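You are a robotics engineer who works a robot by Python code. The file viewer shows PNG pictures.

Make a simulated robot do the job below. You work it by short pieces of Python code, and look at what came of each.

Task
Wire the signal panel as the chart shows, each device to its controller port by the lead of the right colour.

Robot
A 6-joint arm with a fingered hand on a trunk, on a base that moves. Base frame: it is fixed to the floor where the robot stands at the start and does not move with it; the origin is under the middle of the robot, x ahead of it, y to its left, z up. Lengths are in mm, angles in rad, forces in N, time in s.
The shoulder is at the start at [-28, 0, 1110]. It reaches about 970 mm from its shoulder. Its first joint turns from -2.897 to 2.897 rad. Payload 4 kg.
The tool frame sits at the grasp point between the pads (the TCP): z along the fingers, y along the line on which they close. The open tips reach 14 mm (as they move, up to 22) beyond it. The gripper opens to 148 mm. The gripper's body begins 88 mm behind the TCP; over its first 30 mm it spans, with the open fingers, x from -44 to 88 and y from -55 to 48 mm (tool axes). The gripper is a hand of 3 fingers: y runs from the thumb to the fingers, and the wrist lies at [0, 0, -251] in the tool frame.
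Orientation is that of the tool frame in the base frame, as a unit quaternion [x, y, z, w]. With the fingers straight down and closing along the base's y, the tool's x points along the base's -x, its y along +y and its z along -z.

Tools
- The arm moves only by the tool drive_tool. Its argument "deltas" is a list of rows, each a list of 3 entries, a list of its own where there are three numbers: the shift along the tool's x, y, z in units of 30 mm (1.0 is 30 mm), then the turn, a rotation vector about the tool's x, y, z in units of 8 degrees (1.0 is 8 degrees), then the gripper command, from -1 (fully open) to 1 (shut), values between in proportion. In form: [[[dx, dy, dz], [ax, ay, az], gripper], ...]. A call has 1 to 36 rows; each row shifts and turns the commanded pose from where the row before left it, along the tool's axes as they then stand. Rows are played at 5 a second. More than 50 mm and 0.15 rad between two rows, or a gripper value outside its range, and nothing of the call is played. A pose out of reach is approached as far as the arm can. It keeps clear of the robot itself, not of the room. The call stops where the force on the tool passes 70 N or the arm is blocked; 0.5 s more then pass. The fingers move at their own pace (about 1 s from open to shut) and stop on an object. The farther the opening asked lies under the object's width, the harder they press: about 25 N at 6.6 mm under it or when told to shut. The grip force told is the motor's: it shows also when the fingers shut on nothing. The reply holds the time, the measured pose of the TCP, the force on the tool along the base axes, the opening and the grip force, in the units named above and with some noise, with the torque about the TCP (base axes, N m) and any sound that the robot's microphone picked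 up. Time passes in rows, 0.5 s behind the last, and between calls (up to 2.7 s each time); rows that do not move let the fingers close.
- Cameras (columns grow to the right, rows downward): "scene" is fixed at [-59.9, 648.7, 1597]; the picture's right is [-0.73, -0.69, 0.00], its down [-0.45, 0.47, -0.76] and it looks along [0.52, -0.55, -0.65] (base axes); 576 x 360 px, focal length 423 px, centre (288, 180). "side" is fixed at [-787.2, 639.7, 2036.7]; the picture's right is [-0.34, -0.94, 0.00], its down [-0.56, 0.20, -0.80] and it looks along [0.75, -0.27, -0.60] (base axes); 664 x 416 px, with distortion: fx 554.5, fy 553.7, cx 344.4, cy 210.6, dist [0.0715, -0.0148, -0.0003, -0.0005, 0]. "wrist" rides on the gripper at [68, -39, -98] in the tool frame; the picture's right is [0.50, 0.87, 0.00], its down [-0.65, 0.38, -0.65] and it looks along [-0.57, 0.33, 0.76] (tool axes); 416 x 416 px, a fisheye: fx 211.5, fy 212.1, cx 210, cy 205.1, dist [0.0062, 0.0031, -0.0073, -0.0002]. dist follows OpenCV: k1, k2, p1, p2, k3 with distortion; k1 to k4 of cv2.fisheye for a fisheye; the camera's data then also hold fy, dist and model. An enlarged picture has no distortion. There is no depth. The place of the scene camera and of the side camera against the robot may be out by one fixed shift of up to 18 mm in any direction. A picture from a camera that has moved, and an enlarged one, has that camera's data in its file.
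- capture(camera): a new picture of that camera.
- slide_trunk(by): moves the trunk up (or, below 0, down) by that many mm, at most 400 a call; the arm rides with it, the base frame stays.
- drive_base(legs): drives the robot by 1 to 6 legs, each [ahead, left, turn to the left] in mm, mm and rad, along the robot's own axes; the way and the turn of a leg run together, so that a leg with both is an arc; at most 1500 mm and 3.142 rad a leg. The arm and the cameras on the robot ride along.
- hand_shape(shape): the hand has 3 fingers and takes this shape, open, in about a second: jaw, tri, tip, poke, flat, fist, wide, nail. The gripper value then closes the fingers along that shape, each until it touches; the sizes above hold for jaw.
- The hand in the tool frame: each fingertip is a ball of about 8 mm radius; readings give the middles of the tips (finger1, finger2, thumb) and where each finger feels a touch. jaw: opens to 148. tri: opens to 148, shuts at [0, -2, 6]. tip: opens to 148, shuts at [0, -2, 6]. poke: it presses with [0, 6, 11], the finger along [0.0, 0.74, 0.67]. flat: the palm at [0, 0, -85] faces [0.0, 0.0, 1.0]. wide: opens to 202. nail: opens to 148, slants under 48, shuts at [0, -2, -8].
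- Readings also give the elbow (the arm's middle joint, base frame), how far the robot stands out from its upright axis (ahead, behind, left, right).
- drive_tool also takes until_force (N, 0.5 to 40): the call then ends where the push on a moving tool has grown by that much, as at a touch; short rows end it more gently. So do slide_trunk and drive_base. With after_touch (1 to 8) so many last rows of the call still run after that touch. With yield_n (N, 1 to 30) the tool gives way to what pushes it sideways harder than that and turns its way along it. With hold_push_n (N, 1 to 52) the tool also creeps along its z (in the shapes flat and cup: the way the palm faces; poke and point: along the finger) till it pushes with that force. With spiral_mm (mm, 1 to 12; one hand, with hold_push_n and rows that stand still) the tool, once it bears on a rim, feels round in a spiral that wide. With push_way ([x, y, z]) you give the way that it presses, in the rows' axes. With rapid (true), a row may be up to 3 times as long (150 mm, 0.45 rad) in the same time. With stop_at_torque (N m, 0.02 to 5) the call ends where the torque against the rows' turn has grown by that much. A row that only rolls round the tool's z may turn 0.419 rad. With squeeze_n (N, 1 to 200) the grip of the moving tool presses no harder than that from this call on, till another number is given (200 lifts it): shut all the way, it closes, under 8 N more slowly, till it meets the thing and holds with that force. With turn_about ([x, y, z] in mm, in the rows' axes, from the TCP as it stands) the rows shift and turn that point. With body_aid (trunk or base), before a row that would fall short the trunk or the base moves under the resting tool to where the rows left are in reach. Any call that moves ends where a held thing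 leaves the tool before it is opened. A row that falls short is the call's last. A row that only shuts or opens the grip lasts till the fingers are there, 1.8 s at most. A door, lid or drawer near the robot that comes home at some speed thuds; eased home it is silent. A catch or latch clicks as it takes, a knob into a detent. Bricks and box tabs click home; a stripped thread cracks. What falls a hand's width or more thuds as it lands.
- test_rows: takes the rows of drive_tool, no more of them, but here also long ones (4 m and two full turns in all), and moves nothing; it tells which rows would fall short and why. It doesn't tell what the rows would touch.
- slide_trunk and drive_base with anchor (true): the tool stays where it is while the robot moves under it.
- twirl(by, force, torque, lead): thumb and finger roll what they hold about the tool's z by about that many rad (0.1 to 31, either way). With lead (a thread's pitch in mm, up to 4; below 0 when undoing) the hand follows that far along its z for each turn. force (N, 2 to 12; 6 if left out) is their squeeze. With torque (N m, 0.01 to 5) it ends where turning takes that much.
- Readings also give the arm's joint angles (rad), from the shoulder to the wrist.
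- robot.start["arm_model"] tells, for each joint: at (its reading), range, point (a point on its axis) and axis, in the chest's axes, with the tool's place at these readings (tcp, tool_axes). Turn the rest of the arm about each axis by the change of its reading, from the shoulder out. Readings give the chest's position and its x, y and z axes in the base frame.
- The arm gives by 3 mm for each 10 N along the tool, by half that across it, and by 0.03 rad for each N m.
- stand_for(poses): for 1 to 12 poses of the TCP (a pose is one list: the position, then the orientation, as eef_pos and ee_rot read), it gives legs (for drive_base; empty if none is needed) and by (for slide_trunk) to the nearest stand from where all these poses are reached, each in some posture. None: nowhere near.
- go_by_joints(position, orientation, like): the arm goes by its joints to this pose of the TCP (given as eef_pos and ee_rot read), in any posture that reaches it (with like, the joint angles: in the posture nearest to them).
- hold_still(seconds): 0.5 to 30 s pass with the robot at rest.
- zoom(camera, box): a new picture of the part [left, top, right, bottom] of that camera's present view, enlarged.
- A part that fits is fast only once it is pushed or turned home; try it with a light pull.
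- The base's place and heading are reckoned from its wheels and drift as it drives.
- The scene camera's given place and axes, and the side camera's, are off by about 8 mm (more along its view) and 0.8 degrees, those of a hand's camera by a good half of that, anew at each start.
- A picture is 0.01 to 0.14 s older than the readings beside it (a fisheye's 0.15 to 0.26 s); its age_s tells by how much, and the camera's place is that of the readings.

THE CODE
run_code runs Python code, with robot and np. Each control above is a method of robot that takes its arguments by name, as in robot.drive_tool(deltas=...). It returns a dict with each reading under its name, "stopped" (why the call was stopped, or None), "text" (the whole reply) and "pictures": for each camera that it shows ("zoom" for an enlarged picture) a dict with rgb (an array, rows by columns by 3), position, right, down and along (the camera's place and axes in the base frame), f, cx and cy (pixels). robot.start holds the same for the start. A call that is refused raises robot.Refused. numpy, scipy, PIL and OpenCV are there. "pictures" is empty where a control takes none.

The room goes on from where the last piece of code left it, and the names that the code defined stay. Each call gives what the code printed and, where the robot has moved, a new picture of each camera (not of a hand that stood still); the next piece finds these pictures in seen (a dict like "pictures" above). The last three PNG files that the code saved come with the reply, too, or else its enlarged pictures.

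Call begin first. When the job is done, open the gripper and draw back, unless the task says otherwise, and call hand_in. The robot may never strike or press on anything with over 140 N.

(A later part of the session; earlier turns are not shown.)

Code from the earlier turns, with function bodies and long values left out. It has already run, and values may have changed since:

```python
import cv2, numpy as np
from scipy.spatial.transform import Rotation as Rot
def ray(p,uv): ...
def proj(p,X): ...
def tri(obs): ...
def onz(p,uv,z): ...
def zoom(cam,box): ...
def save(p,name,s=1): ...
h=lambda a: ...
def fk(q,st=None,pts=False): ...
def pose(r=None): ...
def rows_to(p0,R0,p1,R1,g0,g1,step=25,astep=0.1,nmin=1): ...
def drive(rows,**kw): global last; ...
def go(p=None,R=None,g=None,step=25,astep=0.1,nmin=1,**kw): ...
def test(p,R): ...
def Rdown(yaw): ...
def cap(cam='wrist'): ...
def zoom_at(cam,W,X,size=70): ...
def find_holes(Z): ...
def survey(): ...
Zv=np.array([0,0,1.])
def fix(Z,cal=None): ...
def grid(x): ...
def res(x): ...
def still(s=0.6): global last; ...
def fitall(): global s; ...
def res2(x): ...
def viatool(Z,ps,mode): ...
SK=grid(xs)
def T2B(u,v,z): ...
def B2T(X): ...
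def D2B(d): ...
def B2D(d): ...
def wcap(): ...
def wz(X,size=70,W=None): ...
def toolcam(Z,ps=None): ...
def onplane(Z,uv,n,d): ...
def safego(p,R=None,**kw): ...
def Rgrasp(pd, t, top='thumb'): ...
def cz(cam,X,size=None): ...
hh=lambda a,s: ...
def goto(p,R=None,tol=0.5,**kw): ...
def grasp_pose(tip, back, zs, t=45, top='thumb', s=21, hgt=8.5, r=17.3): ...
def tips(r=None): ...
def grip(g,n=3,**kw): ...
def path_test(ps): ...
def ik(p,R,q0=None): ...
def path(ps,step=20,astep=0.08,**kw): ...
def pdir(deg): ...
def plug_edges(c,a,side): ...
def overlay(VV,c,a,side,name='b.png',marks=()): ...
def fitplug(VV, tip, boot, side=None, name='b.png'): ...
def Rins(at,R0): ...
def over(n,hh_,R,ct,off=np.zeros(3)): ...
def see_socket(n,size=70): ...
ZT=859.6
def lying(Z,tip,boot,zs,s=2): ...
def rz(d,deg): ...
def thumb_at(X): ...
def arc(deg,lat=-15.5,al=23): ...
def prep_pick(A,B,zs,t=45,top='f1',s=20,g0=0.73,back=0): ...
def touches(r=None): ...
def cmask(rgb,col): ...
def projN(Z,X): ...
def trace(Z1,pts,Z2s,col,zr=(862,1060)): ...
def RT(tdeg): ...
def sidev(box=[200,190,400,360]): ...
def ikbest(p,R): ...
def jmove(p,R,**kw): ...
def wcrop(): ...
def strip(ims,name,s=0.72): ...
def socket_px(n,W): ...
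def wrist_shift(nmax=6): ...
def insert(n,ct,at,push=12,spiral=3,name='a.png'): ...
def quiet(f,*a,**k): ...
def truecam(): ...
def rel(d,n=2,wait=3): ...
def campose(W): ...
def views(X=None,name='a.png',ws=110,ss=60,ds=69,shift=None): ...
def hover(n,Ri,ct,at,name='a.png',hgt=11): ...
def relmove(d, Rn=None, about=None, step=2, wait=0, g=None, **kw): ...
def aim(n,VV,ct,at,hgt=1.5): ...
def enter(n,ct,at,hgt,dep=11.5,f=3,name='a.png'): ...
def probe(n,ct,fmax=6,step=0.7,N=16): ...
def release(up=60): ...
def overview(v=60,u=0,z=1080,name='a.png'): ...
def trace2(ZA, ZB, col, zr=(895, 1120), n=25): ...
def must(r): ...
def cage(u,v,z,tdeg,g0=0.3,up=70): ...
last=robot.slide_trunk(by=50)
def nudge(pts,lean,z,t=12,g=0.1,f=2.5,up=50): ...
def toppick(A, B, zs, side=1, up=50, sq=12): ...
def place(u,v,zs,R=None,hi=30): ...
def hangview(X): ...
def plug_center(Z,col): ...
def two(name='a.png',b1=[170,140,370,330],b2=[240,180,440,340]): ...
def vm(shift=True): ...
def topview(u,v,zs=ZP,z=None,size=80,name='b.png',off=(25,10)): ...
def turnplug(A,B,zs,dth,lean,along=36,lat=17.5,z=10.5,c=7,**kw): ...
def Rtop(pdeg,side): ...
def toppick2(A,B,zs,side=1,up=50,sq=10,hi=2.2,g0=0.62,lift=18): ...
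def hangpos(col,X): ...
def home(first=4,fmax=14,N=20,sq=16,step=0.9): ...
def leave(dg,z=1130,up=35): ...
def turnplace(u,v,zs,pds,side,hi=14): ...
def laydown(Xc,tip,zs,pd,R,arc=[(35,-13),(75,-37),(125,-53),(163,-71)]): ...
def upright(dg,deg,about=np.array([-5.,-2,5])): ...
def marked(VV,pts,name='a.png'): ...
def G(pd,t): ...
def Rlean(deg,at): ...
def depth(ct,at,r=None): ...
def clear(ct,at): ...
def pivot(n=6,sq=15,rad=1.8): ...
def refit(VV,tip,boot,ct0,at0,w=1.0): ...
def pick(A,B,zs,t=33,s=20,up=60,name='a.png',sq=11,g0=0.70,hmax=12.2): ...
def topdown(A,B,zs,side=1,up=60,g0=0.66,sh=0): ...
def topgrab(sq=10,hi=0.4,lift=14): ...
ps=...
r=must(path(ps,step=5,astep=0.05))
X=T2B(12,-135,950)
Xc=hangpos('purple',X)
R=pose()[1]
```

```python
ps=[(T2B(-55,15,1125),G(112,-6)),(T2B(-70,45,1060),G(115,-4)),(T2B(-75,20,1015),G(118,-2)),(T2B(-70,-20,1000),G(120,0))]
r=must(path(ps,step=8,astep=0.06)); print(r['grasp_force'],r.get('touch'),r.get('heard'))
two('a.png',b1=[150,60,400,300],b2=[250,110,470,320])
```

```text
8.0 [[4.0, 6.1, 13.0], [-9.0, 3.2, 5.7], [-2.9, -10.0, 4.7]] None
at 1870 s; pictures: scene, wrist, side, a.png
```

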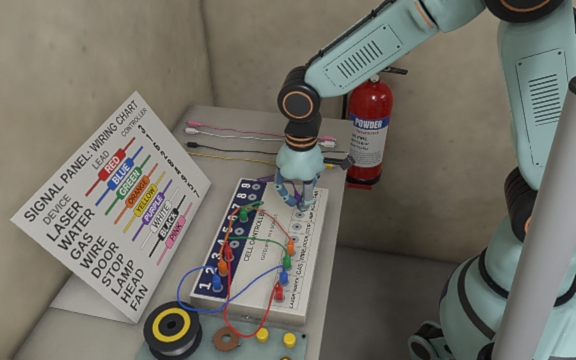

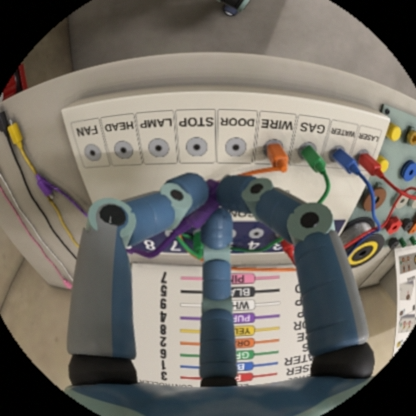

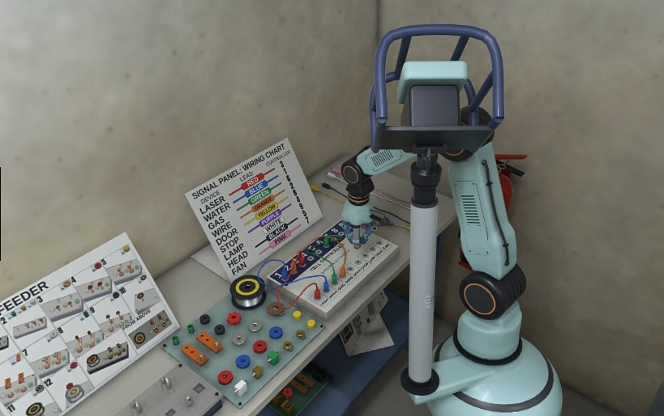

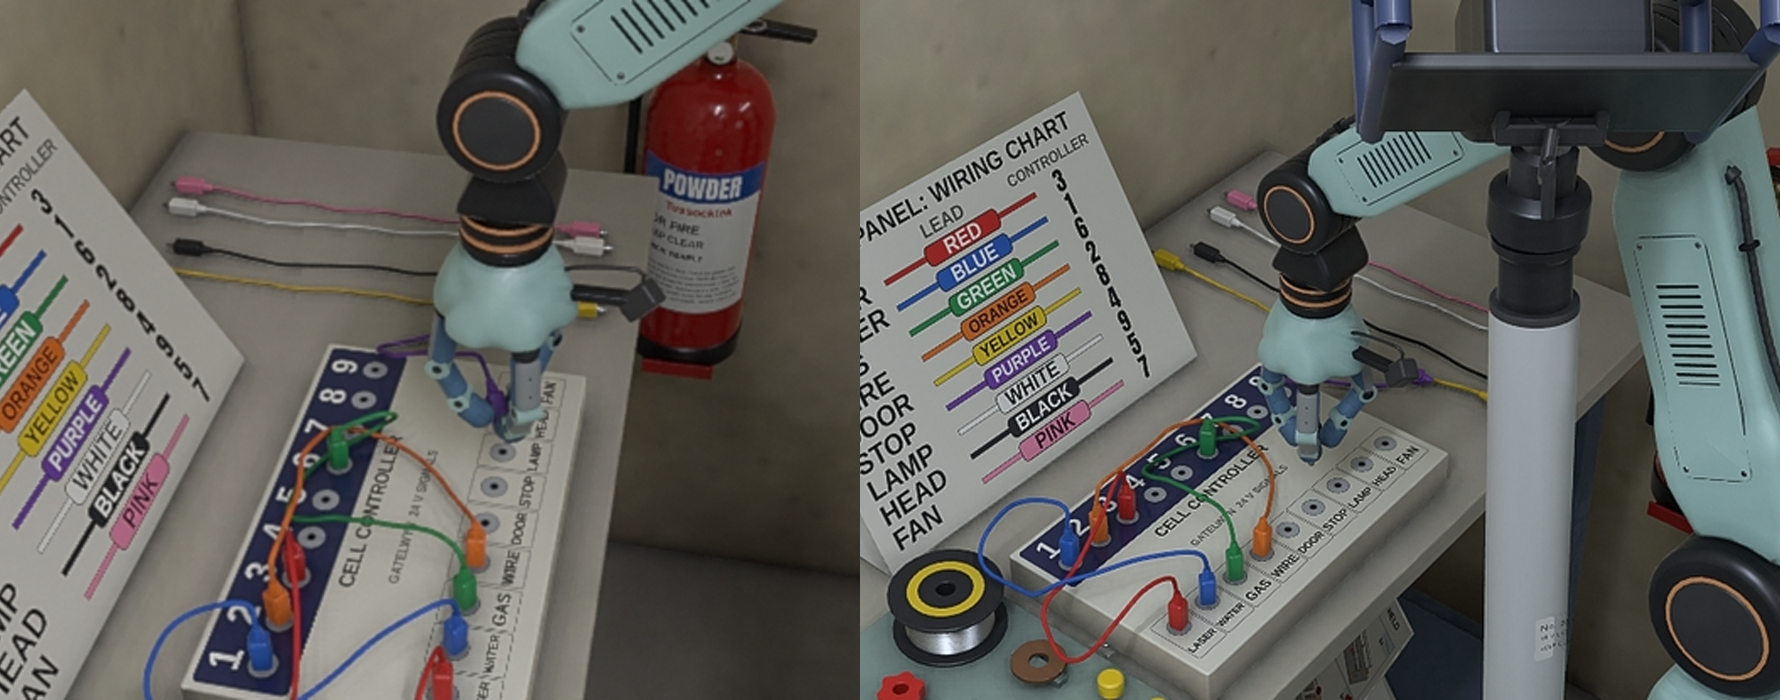

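```python
pivot(7,14,rad=2.6)
VV=vm()
```

```text
1.0 w 12.2 F 9.8 tips [[2.7, 1.6, 1.6], [-10.9, 8.1, 6.2], [0.2, -13.9, 4.6]] touch [[-0.7, 3.0, 11.2], [-9.4, 2.7, 6.4], [-2.5, -8.5, 4.8]] wf [-0.04, -0.03, -0.27]
1.0 w 11.8 F 9.7 tips [[1.9, 0.9, 1.8], [-10.9, 7.9, 5.1], [0.0, -14.0, 4.1]] touch [[-1.9, 2.0, 9.9], [-9.1, 3.7, 6.6], [-2.3, -9.3, 5.2]] wf [0.08, 0.08, -0.09]
wrist shift [-0.33  0.94  0.56] ['STOP', 'DOOR', 'LAMP', 'HEAD', 'FAN', '4'] res 0.3
marks [[[213, 167], [466, 457]], [[965, 361], [791, 309]], [[1567, 371], [1390, 267]]]
at 1874 s; pictures: scene, wrist, side, b.png, a.png
```

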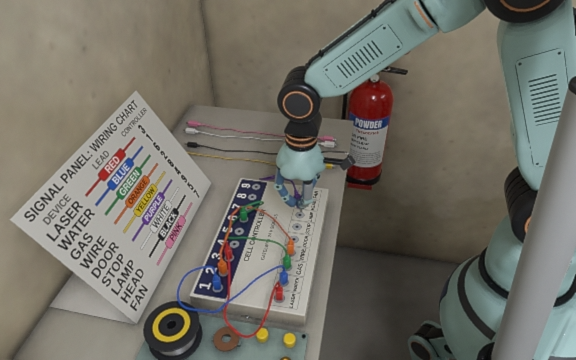

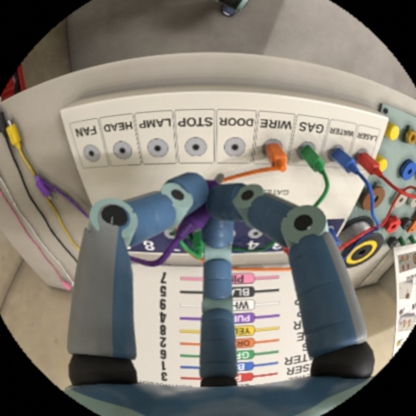

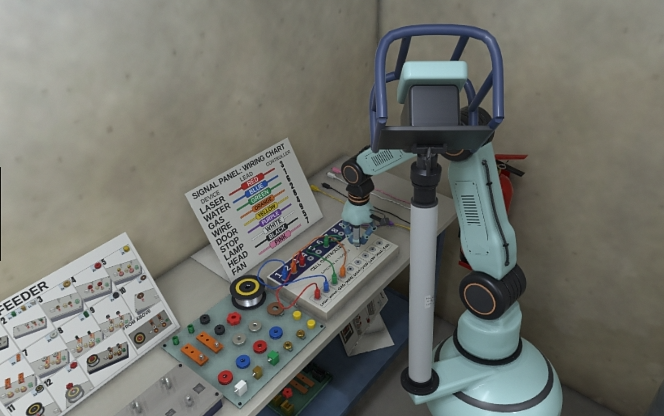

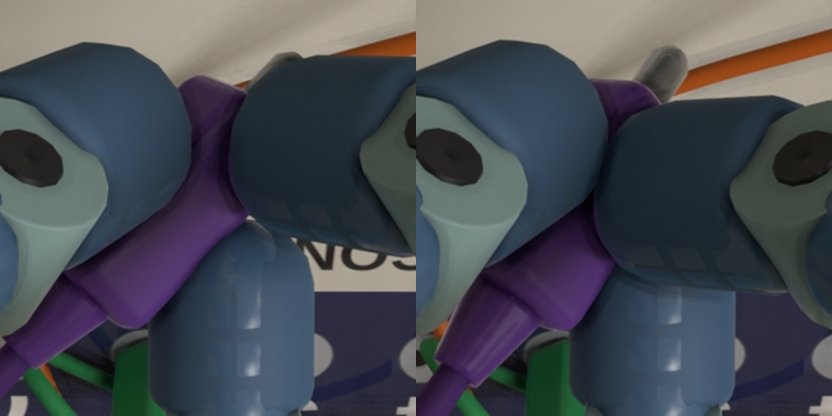

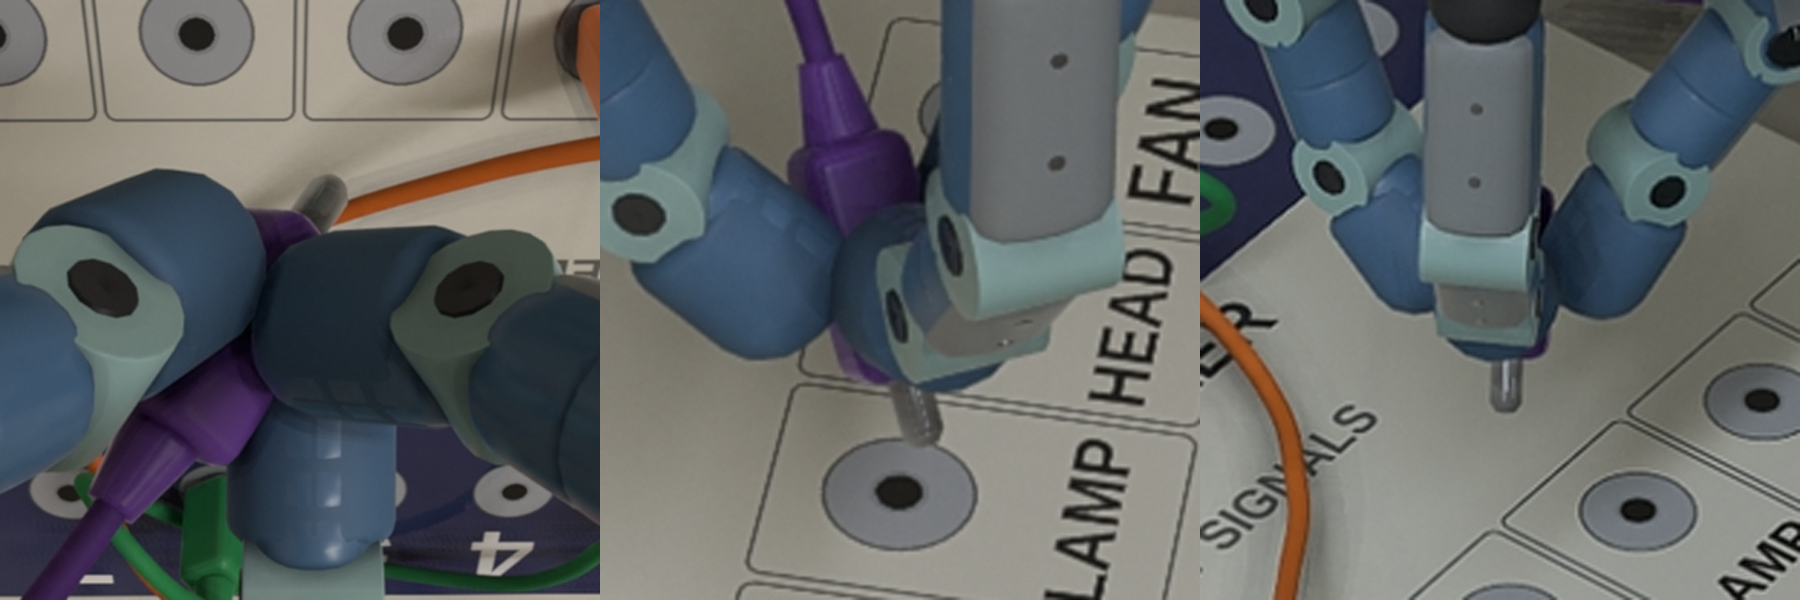

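```python
ct,at=fitplug(VV,[(331,190),(923,428),(1506,398)],[(113,503),(820,62)],name=None); clear(ct,at)
Ri=Rlean(138,at); n='STOP'
r=must(path([(over(n,40,Ri,ct),Ri)],step=6,astep=0.06,until_force=3))
VV=hover(n,Ri,ct,at)
```

```text
tip(tool) [ 5.56  1.68 27.42] axis(tool) [0.59 0.27 0.76] alpha 40.5 | tip(table) [-75.8  -17.19 972.16] axis [-0.38  0.53 -0.76] res 0.83
top ball height 14.4 joint 4.6
wrist shift [-0.99  0.11  0.11] ['STOP', 'DOOR', 'LAMP', 'HEAD', 'FAN'] res 0.33
grip 9.8 [[-2.8, 2.4, 9.0], [-9.7, 3.2, 5.9], [-1.9, -10.0, 3.8]] tip-socket [-1.34 -2.37 13.49] axis [ 0.  0. -1.]
marks [[[328, 201], [129, 487]], [[868, 361], [873, 101]], [[1494, 348], [1501, 143]]]
at 1880 s; pictures: scene, wrist, side, a.png
```

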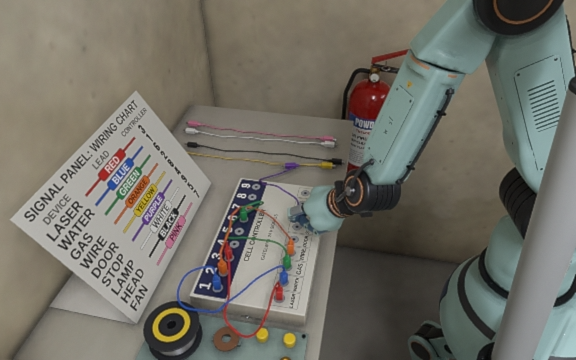

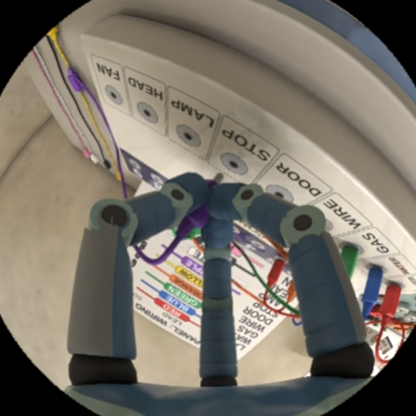

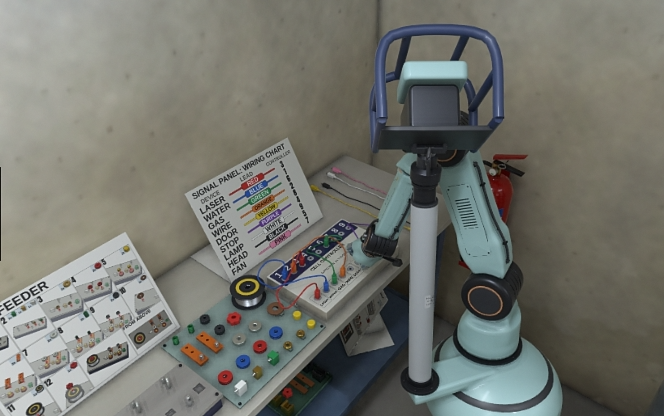

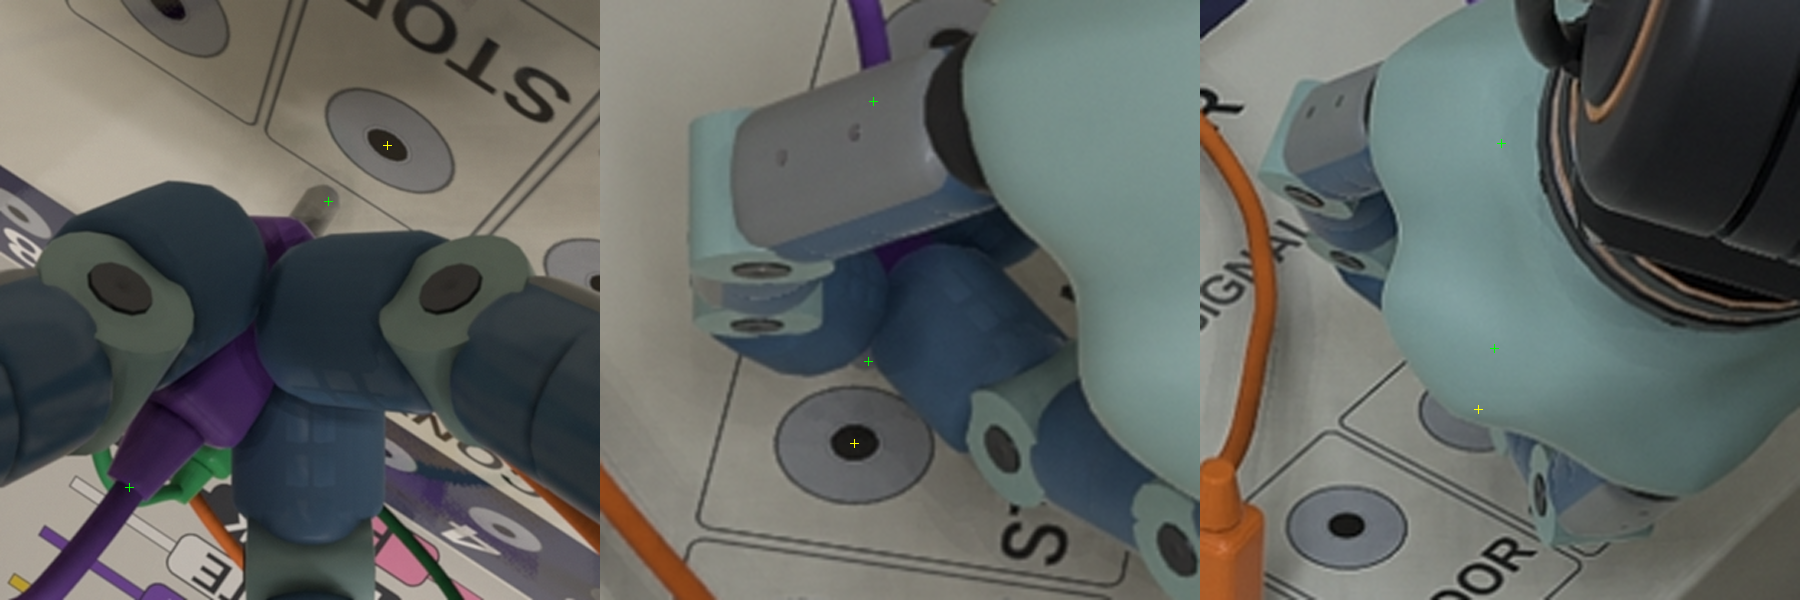

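```python
r=must(path([(over(n,40,Ri,ct),Ri),(T2B(-68,-30,975),G(118,-3))],step=7,astep=0.07))
pivot(2,15,rad=0.3)
VV=vm()
```

```text
1.0 w 10.5 F 10.4 tips [[0.9, -0.3, 1.3], [-10.5, 7.7, 6.5], [-0.1, -14.3, 5.0]] touch [[-4.0, 2.1, 9.3], [-8.6, 3.8, 6.0], [-2.4, -10.0, 5.8]] wf [-0.03, 0.06, -0.11]
1.0 w 9.5 F 10.9 tips [[1.1, -0.5, 0.8], [-11.6, 7.3, 5.7], [0.0, -14.3, 4.8]] touch [[-3.8, 1.6, 8.7], [-8.0, 2.6, 5.9], [-1.5, -8.9, 6.5]] wf [0.03, -0.07, -0.15]
wrist shift [ 0.08  0.48 -0.15] ['STOP', 'DOOR', 'LAMP', 'HEAD', 'FAN', '5'] res 0.2
marks [[[331, 190], [112, 505]], [[922, 425], [834, 63]], [[1504, 397], [1518, 122]]]
at 1888 s; pictures: scene, wrist, side, b.png, a.png
```

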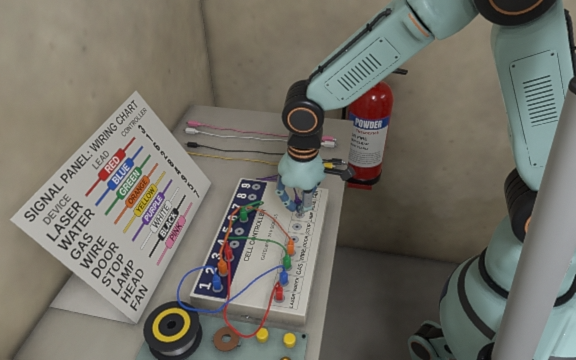

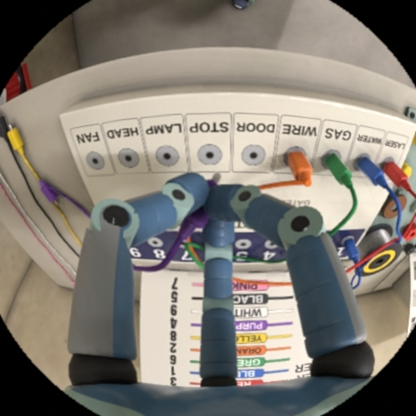

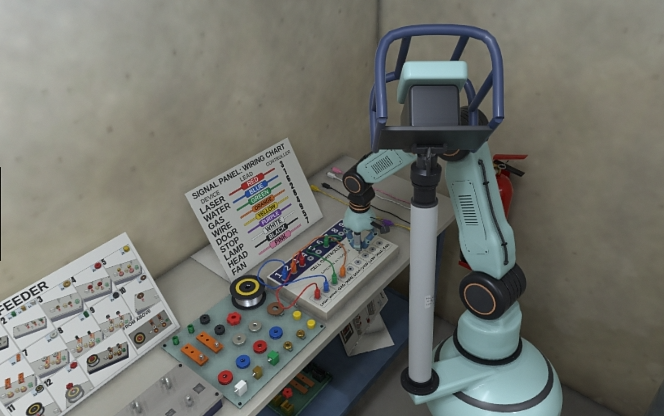

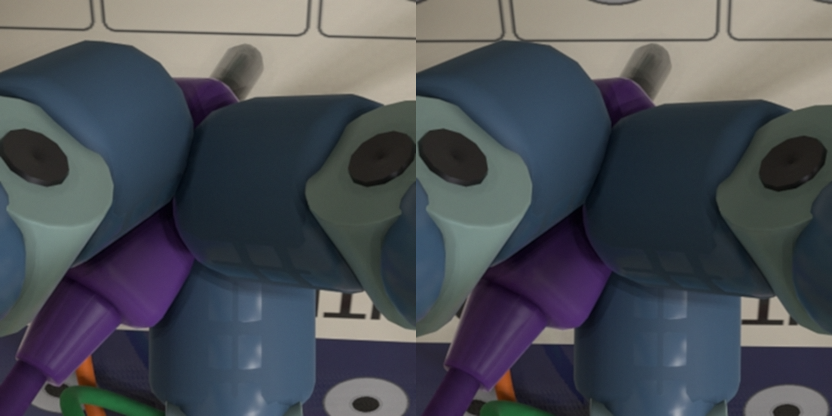

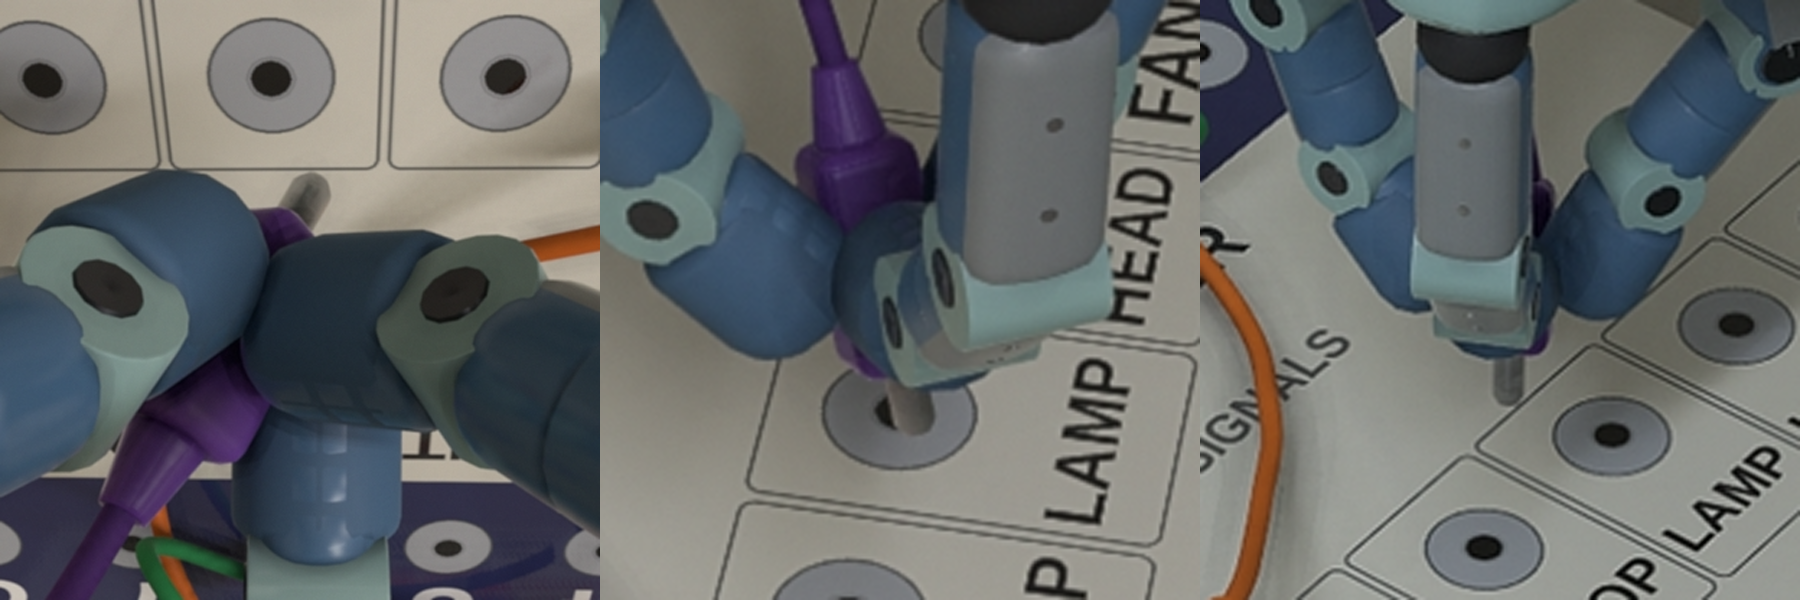

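```python
ct,at=fitplug(VV,[(313,189),(914,415),(1508,391)],[(123,510),(834,66)],name=None); clear(ct,at)
Ri=Rlean(138,at)
r=must(path([(over(n,35,Ri,ct),Ri)],step=6,astep=0.06,until_force=3))
VV=hover(n,Ri,ct,at)
```

```text
tip(tool) [ 3.52  0.29 29.13] axis(tool) [0.53 0.22 0.82] alpha 34.7 | tip(table) [-72.72 -30.37 946.26] axis [-0.3   0.43 -0.85] res 0.62
top ball height 17.2 joint 9.5
wrist shift [-0.11  0.29  0.45] ['STOP', 'DOOR', 'LAMP', 'HEAD', 'FAN'] res 0.14
grip 10.3 [[-3.4, -0.6, 6.7], [-8.1, 3.8, 6.0], [-1.9, -9.1, 6.0]] tip-socket [-1.17  0.16 13.64] axis [-0.  0. -1.]
marks [[[311, 201], [139, 492]], [[864, 359], [867, 100]], [[1490, 346], [1496, 141]]]
at 1893 s; pictures: scene, wrist, side, a.png
```

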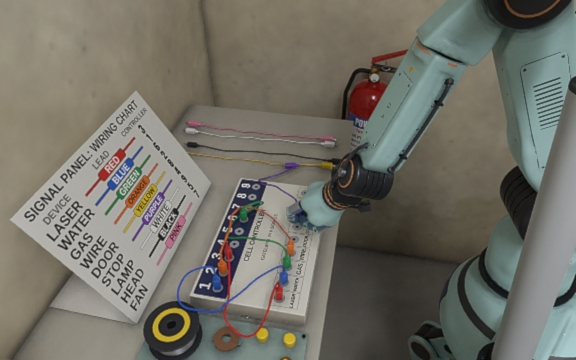

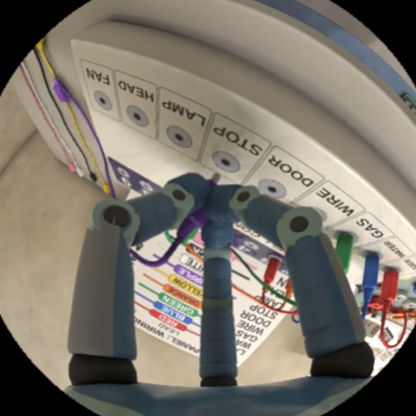

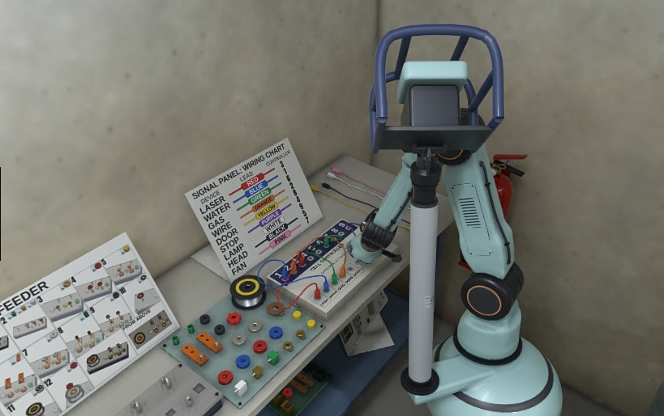

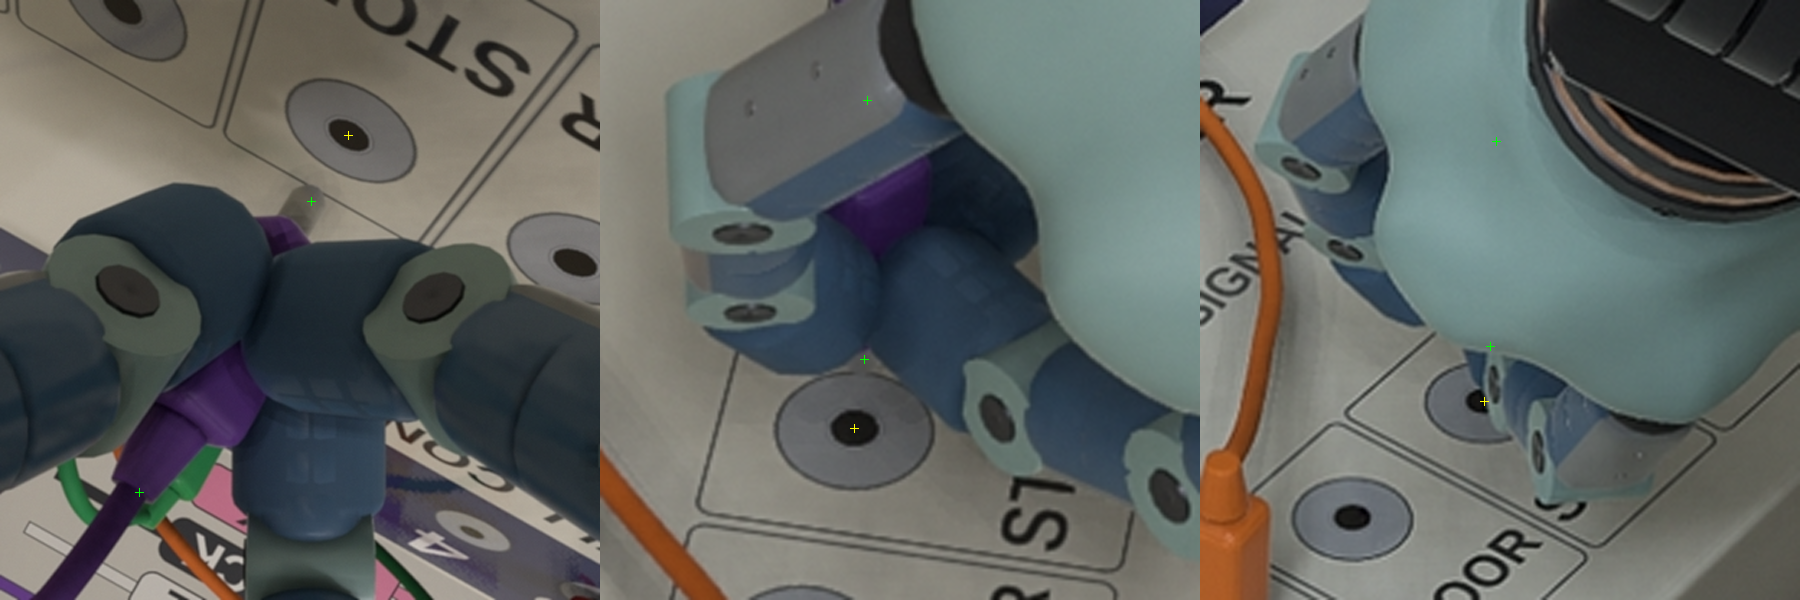

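```python
ct,at=refit(VV,[(308,201)],[(134,488)],ct,at)
hg=aim(n,VV,ct,at)
VV=enter(n,ct,at,hg)
```

```text
tip(tool) [ 2.89  0.24 29.86] axis [0.52 0.23 0.82] alpha 34.7 | tip(table) [-63.17 -38.42 912.76] axis [ 0.    0.01 -1.  ] res 0.0
wrist shift [-0.38 -0.72 -1.23] ['STOP', 'LAMP', 'HEAD', 'FAN'] res 0.19
tip-socket [ 0.76 -0.36  3.26]
STOPPED: stopped in row 8: the force on the tool changed by as much as was asked; the commanded pose now lies on the row's line, as far along as the tool got
wrist shift [ 0.81  0.83 -0.87] ['LAMP', 'HEAD', 'FAN'] res 0.16
tip-socket [-0.46  0.21 -1.31] force [0.44 0.58 0.51] None None 11.1 [[-5.5, -0.4, 5.9], [-8.5, 2.5, 6.4], [-1.9, -8.8, 4.5]]
at 1898 s; pictures: scene, wrist, side, a.png
```

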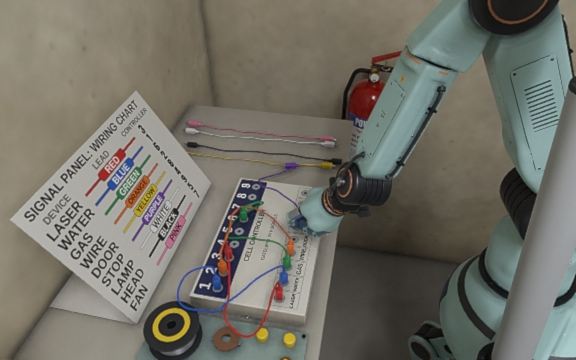

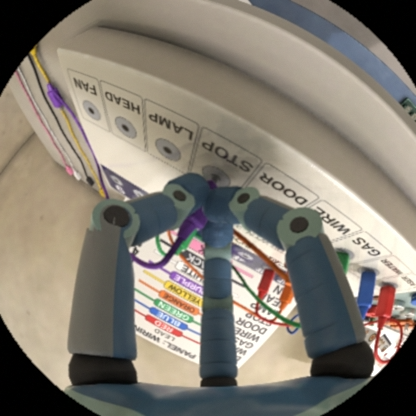

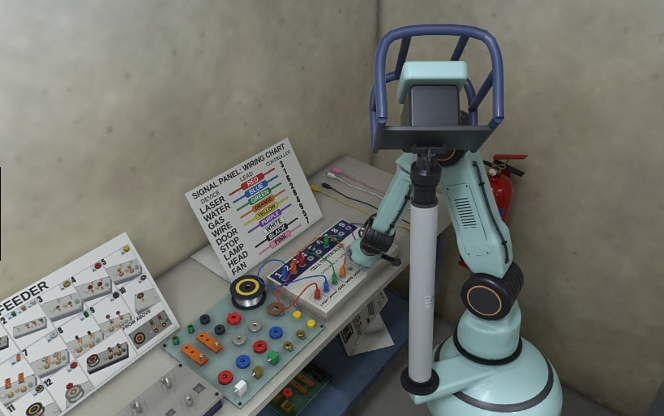

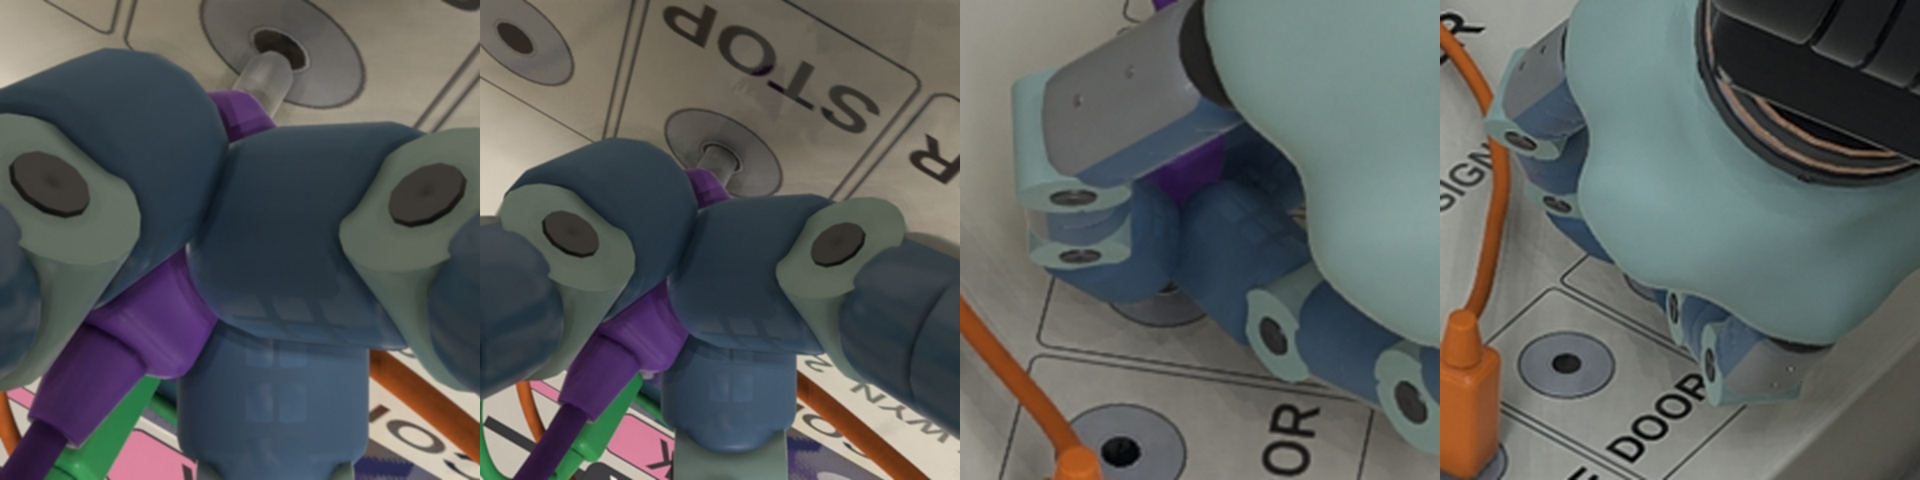

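```python
hd=home(first=4,sq=15,fmax=14)
```

```text
first -1.2 [-0.64  1.83  4.62] None 15.3 [[-3.3, -1.1, 7.9], [-9.0, 3.1, 5.8], [-1.8, -9.1, 4.8]]
0 -2.3 [-0.69  2.22  5.98] None 14.6 [[-4.4, -2.8, 8.1], [-9.1, 3.6, 6.1], [-1.9, -9.6, 4.9]]
1 -4.1 [-0.82  1.7   6.54] None 14.2 [[-4.4, -2.1, 6.4], [-8.9, 3.5, 6.3], [-1.7, -8.9, 4.4]]
2 -4.4 [-1.84  2.08  8.39] None 15.2 [[-3.9, -2.0, 7.8], [-8.9, 2.9, 6.3], [-2.4, -10.3, 4.2]]
3 -4.6 [-0.57  2.45  8.51] None 14.9 [[-4.0, -1.7, 7.1], [-9.5, 3.4, 6.7], [-2.1, -10.3, 5.2]]
4 -4.8 [-1.9   2.59 10.35] None 14.7 [[-4.1, -3.2, 8.8], [-8.7, 2.2, 5.3], [-1.7, -9.8, 5.1]]
5 -5.0 [-0.62  2.69 11.21] None 15.1 [[-4.3, -3.2, 7.0], [-9.2, 1.8, 5.1], [-2.0, -10.3, 4.4]]
6 -5.5 [-1.67  2.89 13.17] None 15.2 [[-3.7, -2.7, 7.0], [-9.0, 1.9, 6.1], [-2.1, -10.0, 5.3]]
7 -5.9 [-1.13  2.65 13.77] None 14.7 [[-3.1, -3.0, 7.0], [-8.8, 1.8, 4.5], [-2.3, -10.0, 5.0]]
8 -7.1 [-2.45  3.12 15.9 ] None 15.0 [[-4.2, -2.8, 6.6], [-8.6, 2.8, 5.4], [-2.2, -10.3, 5.2]]
at 1910 s; pictures: scene, wrist, side, a.png
```

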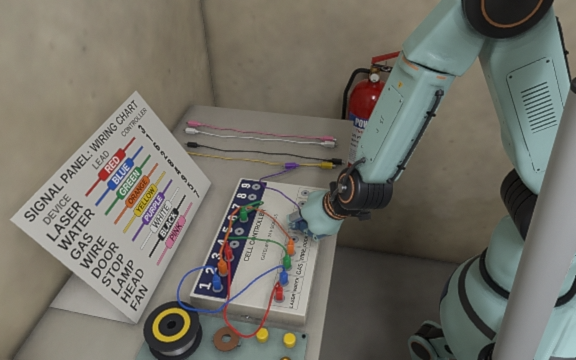

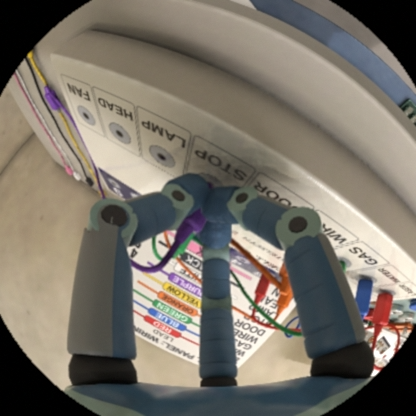

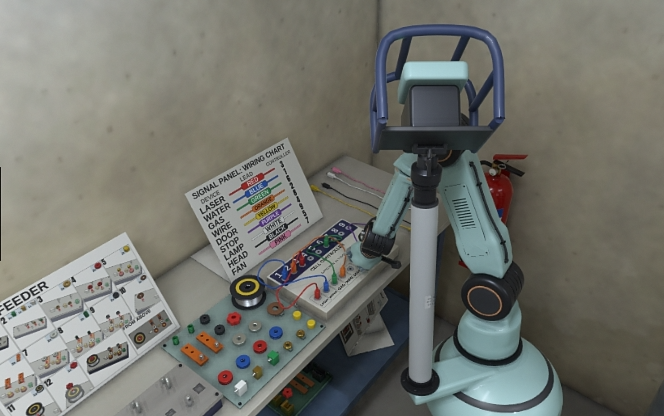

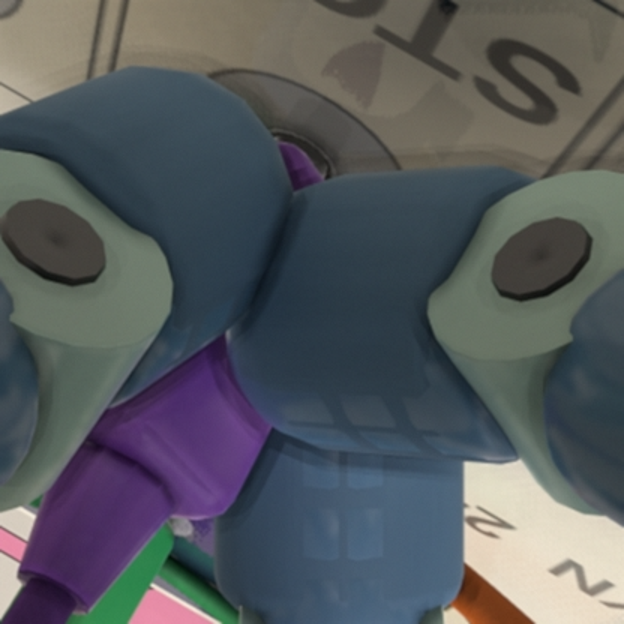

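```python
def unbind(N=4,k=0.3,dz=0.3,fmax=18):
    F=B2D(np.array(last['mean force']))
    for i in range(N):
        d=np.clip(F[:2]*k,-1.2,1.2)
        r=relmove(D2B([d[0],d[1],-dz if F[2]<fmax else 0.2]),wait=2); F=B2D(np.array(r['mean force']))
        print(i,B2T(r['eef_pos']).round(1),F,r.get('heard'),r['grasp_force'],r.get('touch'))
        if r.get('heard'): break
    save(wcrop(),'a.png',1.5); return r.get('heard')
hd=unbind(3)
```

```text
0 [-74.3 -25.5 918.2] [-0.14  1.36 14.09] None 15.3 [[-5.3, -2.2, 5.4], [-8.2, 1.8, 4.6], [-2.1, -10.2, 5.3]]
1 [-74.3 -25.5 918.1] [-0.64  1.38 13.7 ] None 15.2 [[-4.1, -3.4, 6.2], [-9.0, 1.9, 5.5], [-2.2, -10.8, 4.3]]
2 [-74.3 -24.9 918.9] [ 0.06  1.26 15.67] None 15.2 [[-5.3, -3.6, 3.8], [-9.2, 1.9, 5.3], [-2.2, -9.8, 4.9]]
at 1913 s; pictures: scene, wrist, side, a.png
```

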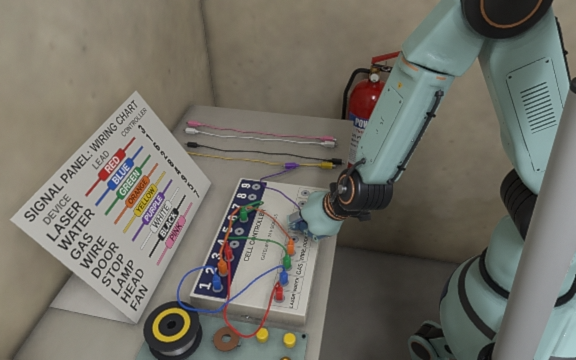

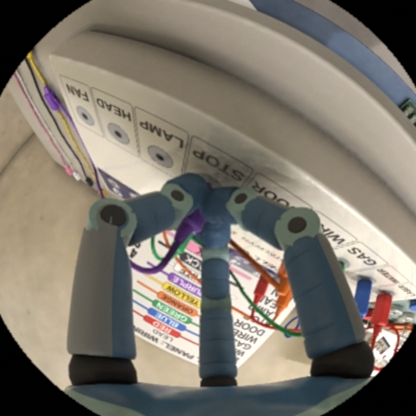

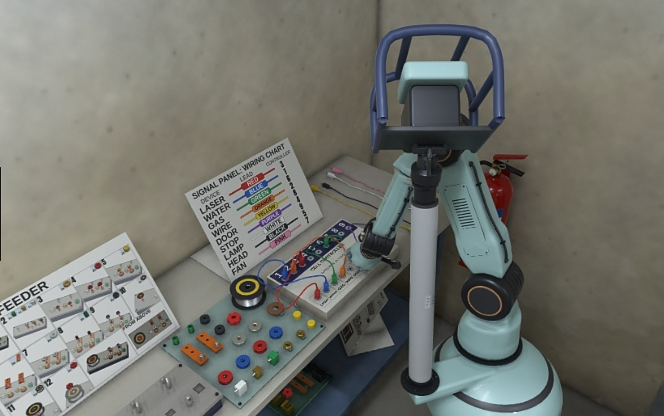

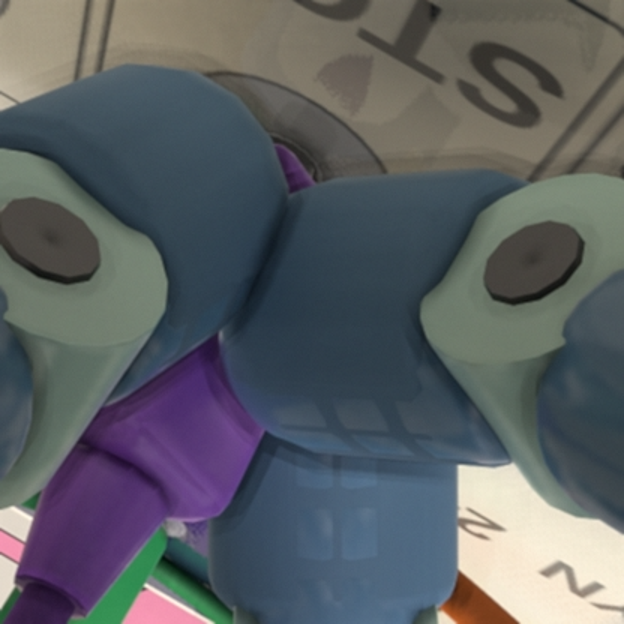

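```python
r=relmove(Zv*3,step=1,wait=2); print(B2D(np.array(r['mean force'])),r.get('heard'),r['grasp_force'],r['fingertips'],r.get('touch'))
VV=views(SK[n]+Zv*22,None,shift=wrist_shift(),ws=130)
marked(VV,[SK[n]+Zv*z for z in (0,30,40,45)])
```

```text
[0.33 0.45 9.1 ] None 14.8 [[-0.9, -1.3, -0.3], [-12.2, 6.0, 4.7], [-0.3, -13.6, 5.6]] [[-4.6, -4.0, 4.7], [-8.1, 1.9, 4.6], [-1.6, -9.4, 3.6]]
wrist shift [ 0.44 -0.12 -0.73] ['LAMP', 'HEAD', 'FAN'] res 0.08
at 1914 s; pictures: scene, wrist, side, a.png
```

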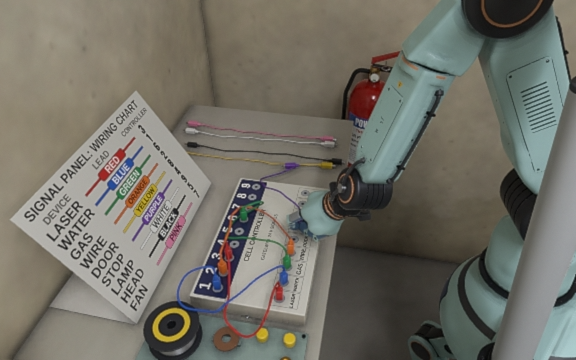

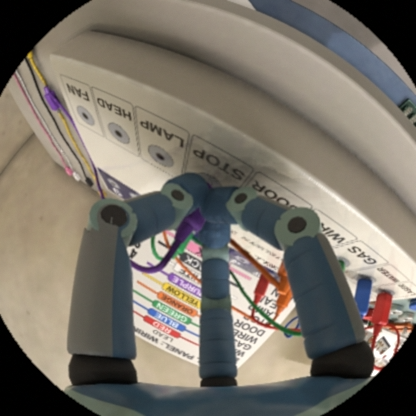

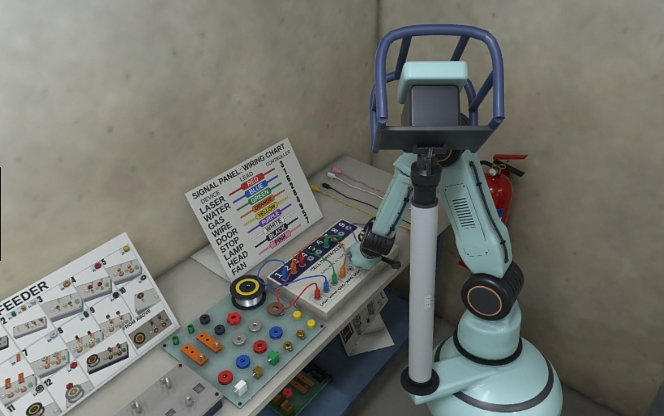

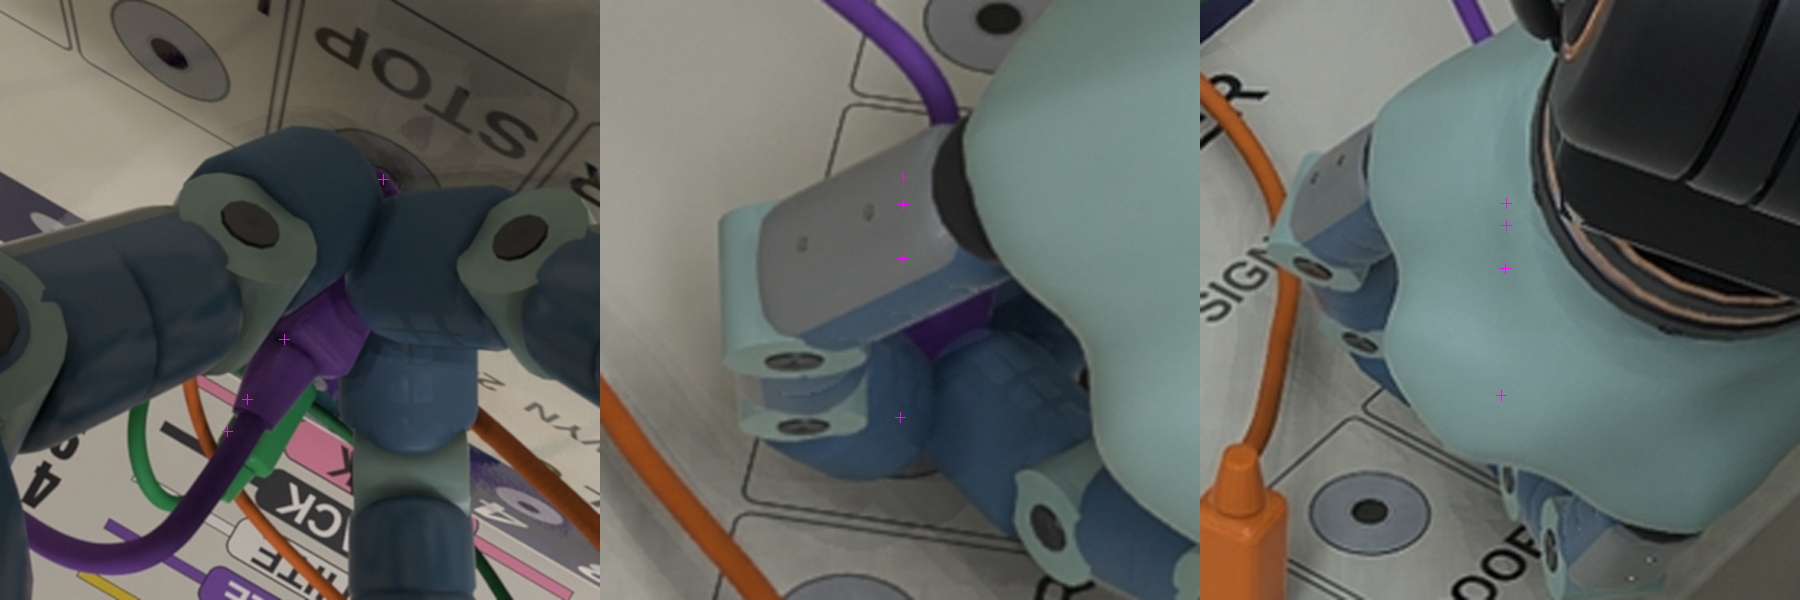

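```python
def tiltabout(n,toward,deg,dz=0):
    # tilt the plug's top toward direction `toward` (deg, table frame) about the socket
    p,R=pose(); c=R.T@(SK[n]-Zv*3-p); dR=Rot.from_rotvec(np.cross(Zv,pdir(toward))*np.deg2rad(deg)).as_matrix()
    r=relmove(-Zv*dz,dR,c,step=1.5,wait=2); print('tilt',B2T(r['eef_pos']).round(1),B2D(np.array(r['mean force'])),r.get('heard'),r['grasp_force'],r.get('touch')); return r
r=tiltabout(n,-42,3.5)
if not r.get('heard'): r=tiltabout(n,-42,3.5,0.5)
VV=views(SK[n]+Zv*22,None,shift=wrist_shift(),ws=130)
marked(VV,[SK[n]+Zv*z for z in (0,30,40,45)])
```

```text
tilt [-74.1 -25.2 919.5] [0.26 1.16 9.  ] None 14.5 [[-4.5, -3.7, 2.7], [-9.3, 2.7, 5.6], [-1.6, -9.7, 5.2]]
tilt [-72.9 -27.8 919.2] [-0.48  1.18  8.88] None 14.8 [[-4.7, -3.9, 3.0], [-8.9, 2.1, 4.6], [-1.7, -9.7, 4.8]]
wrist shift [ 0.06 -0.75 -0.87] ['LAMP', 'HEAD', 'FAN'] res 0.13
at 1917 s; pictures: scene, wrist, side, a.png
```

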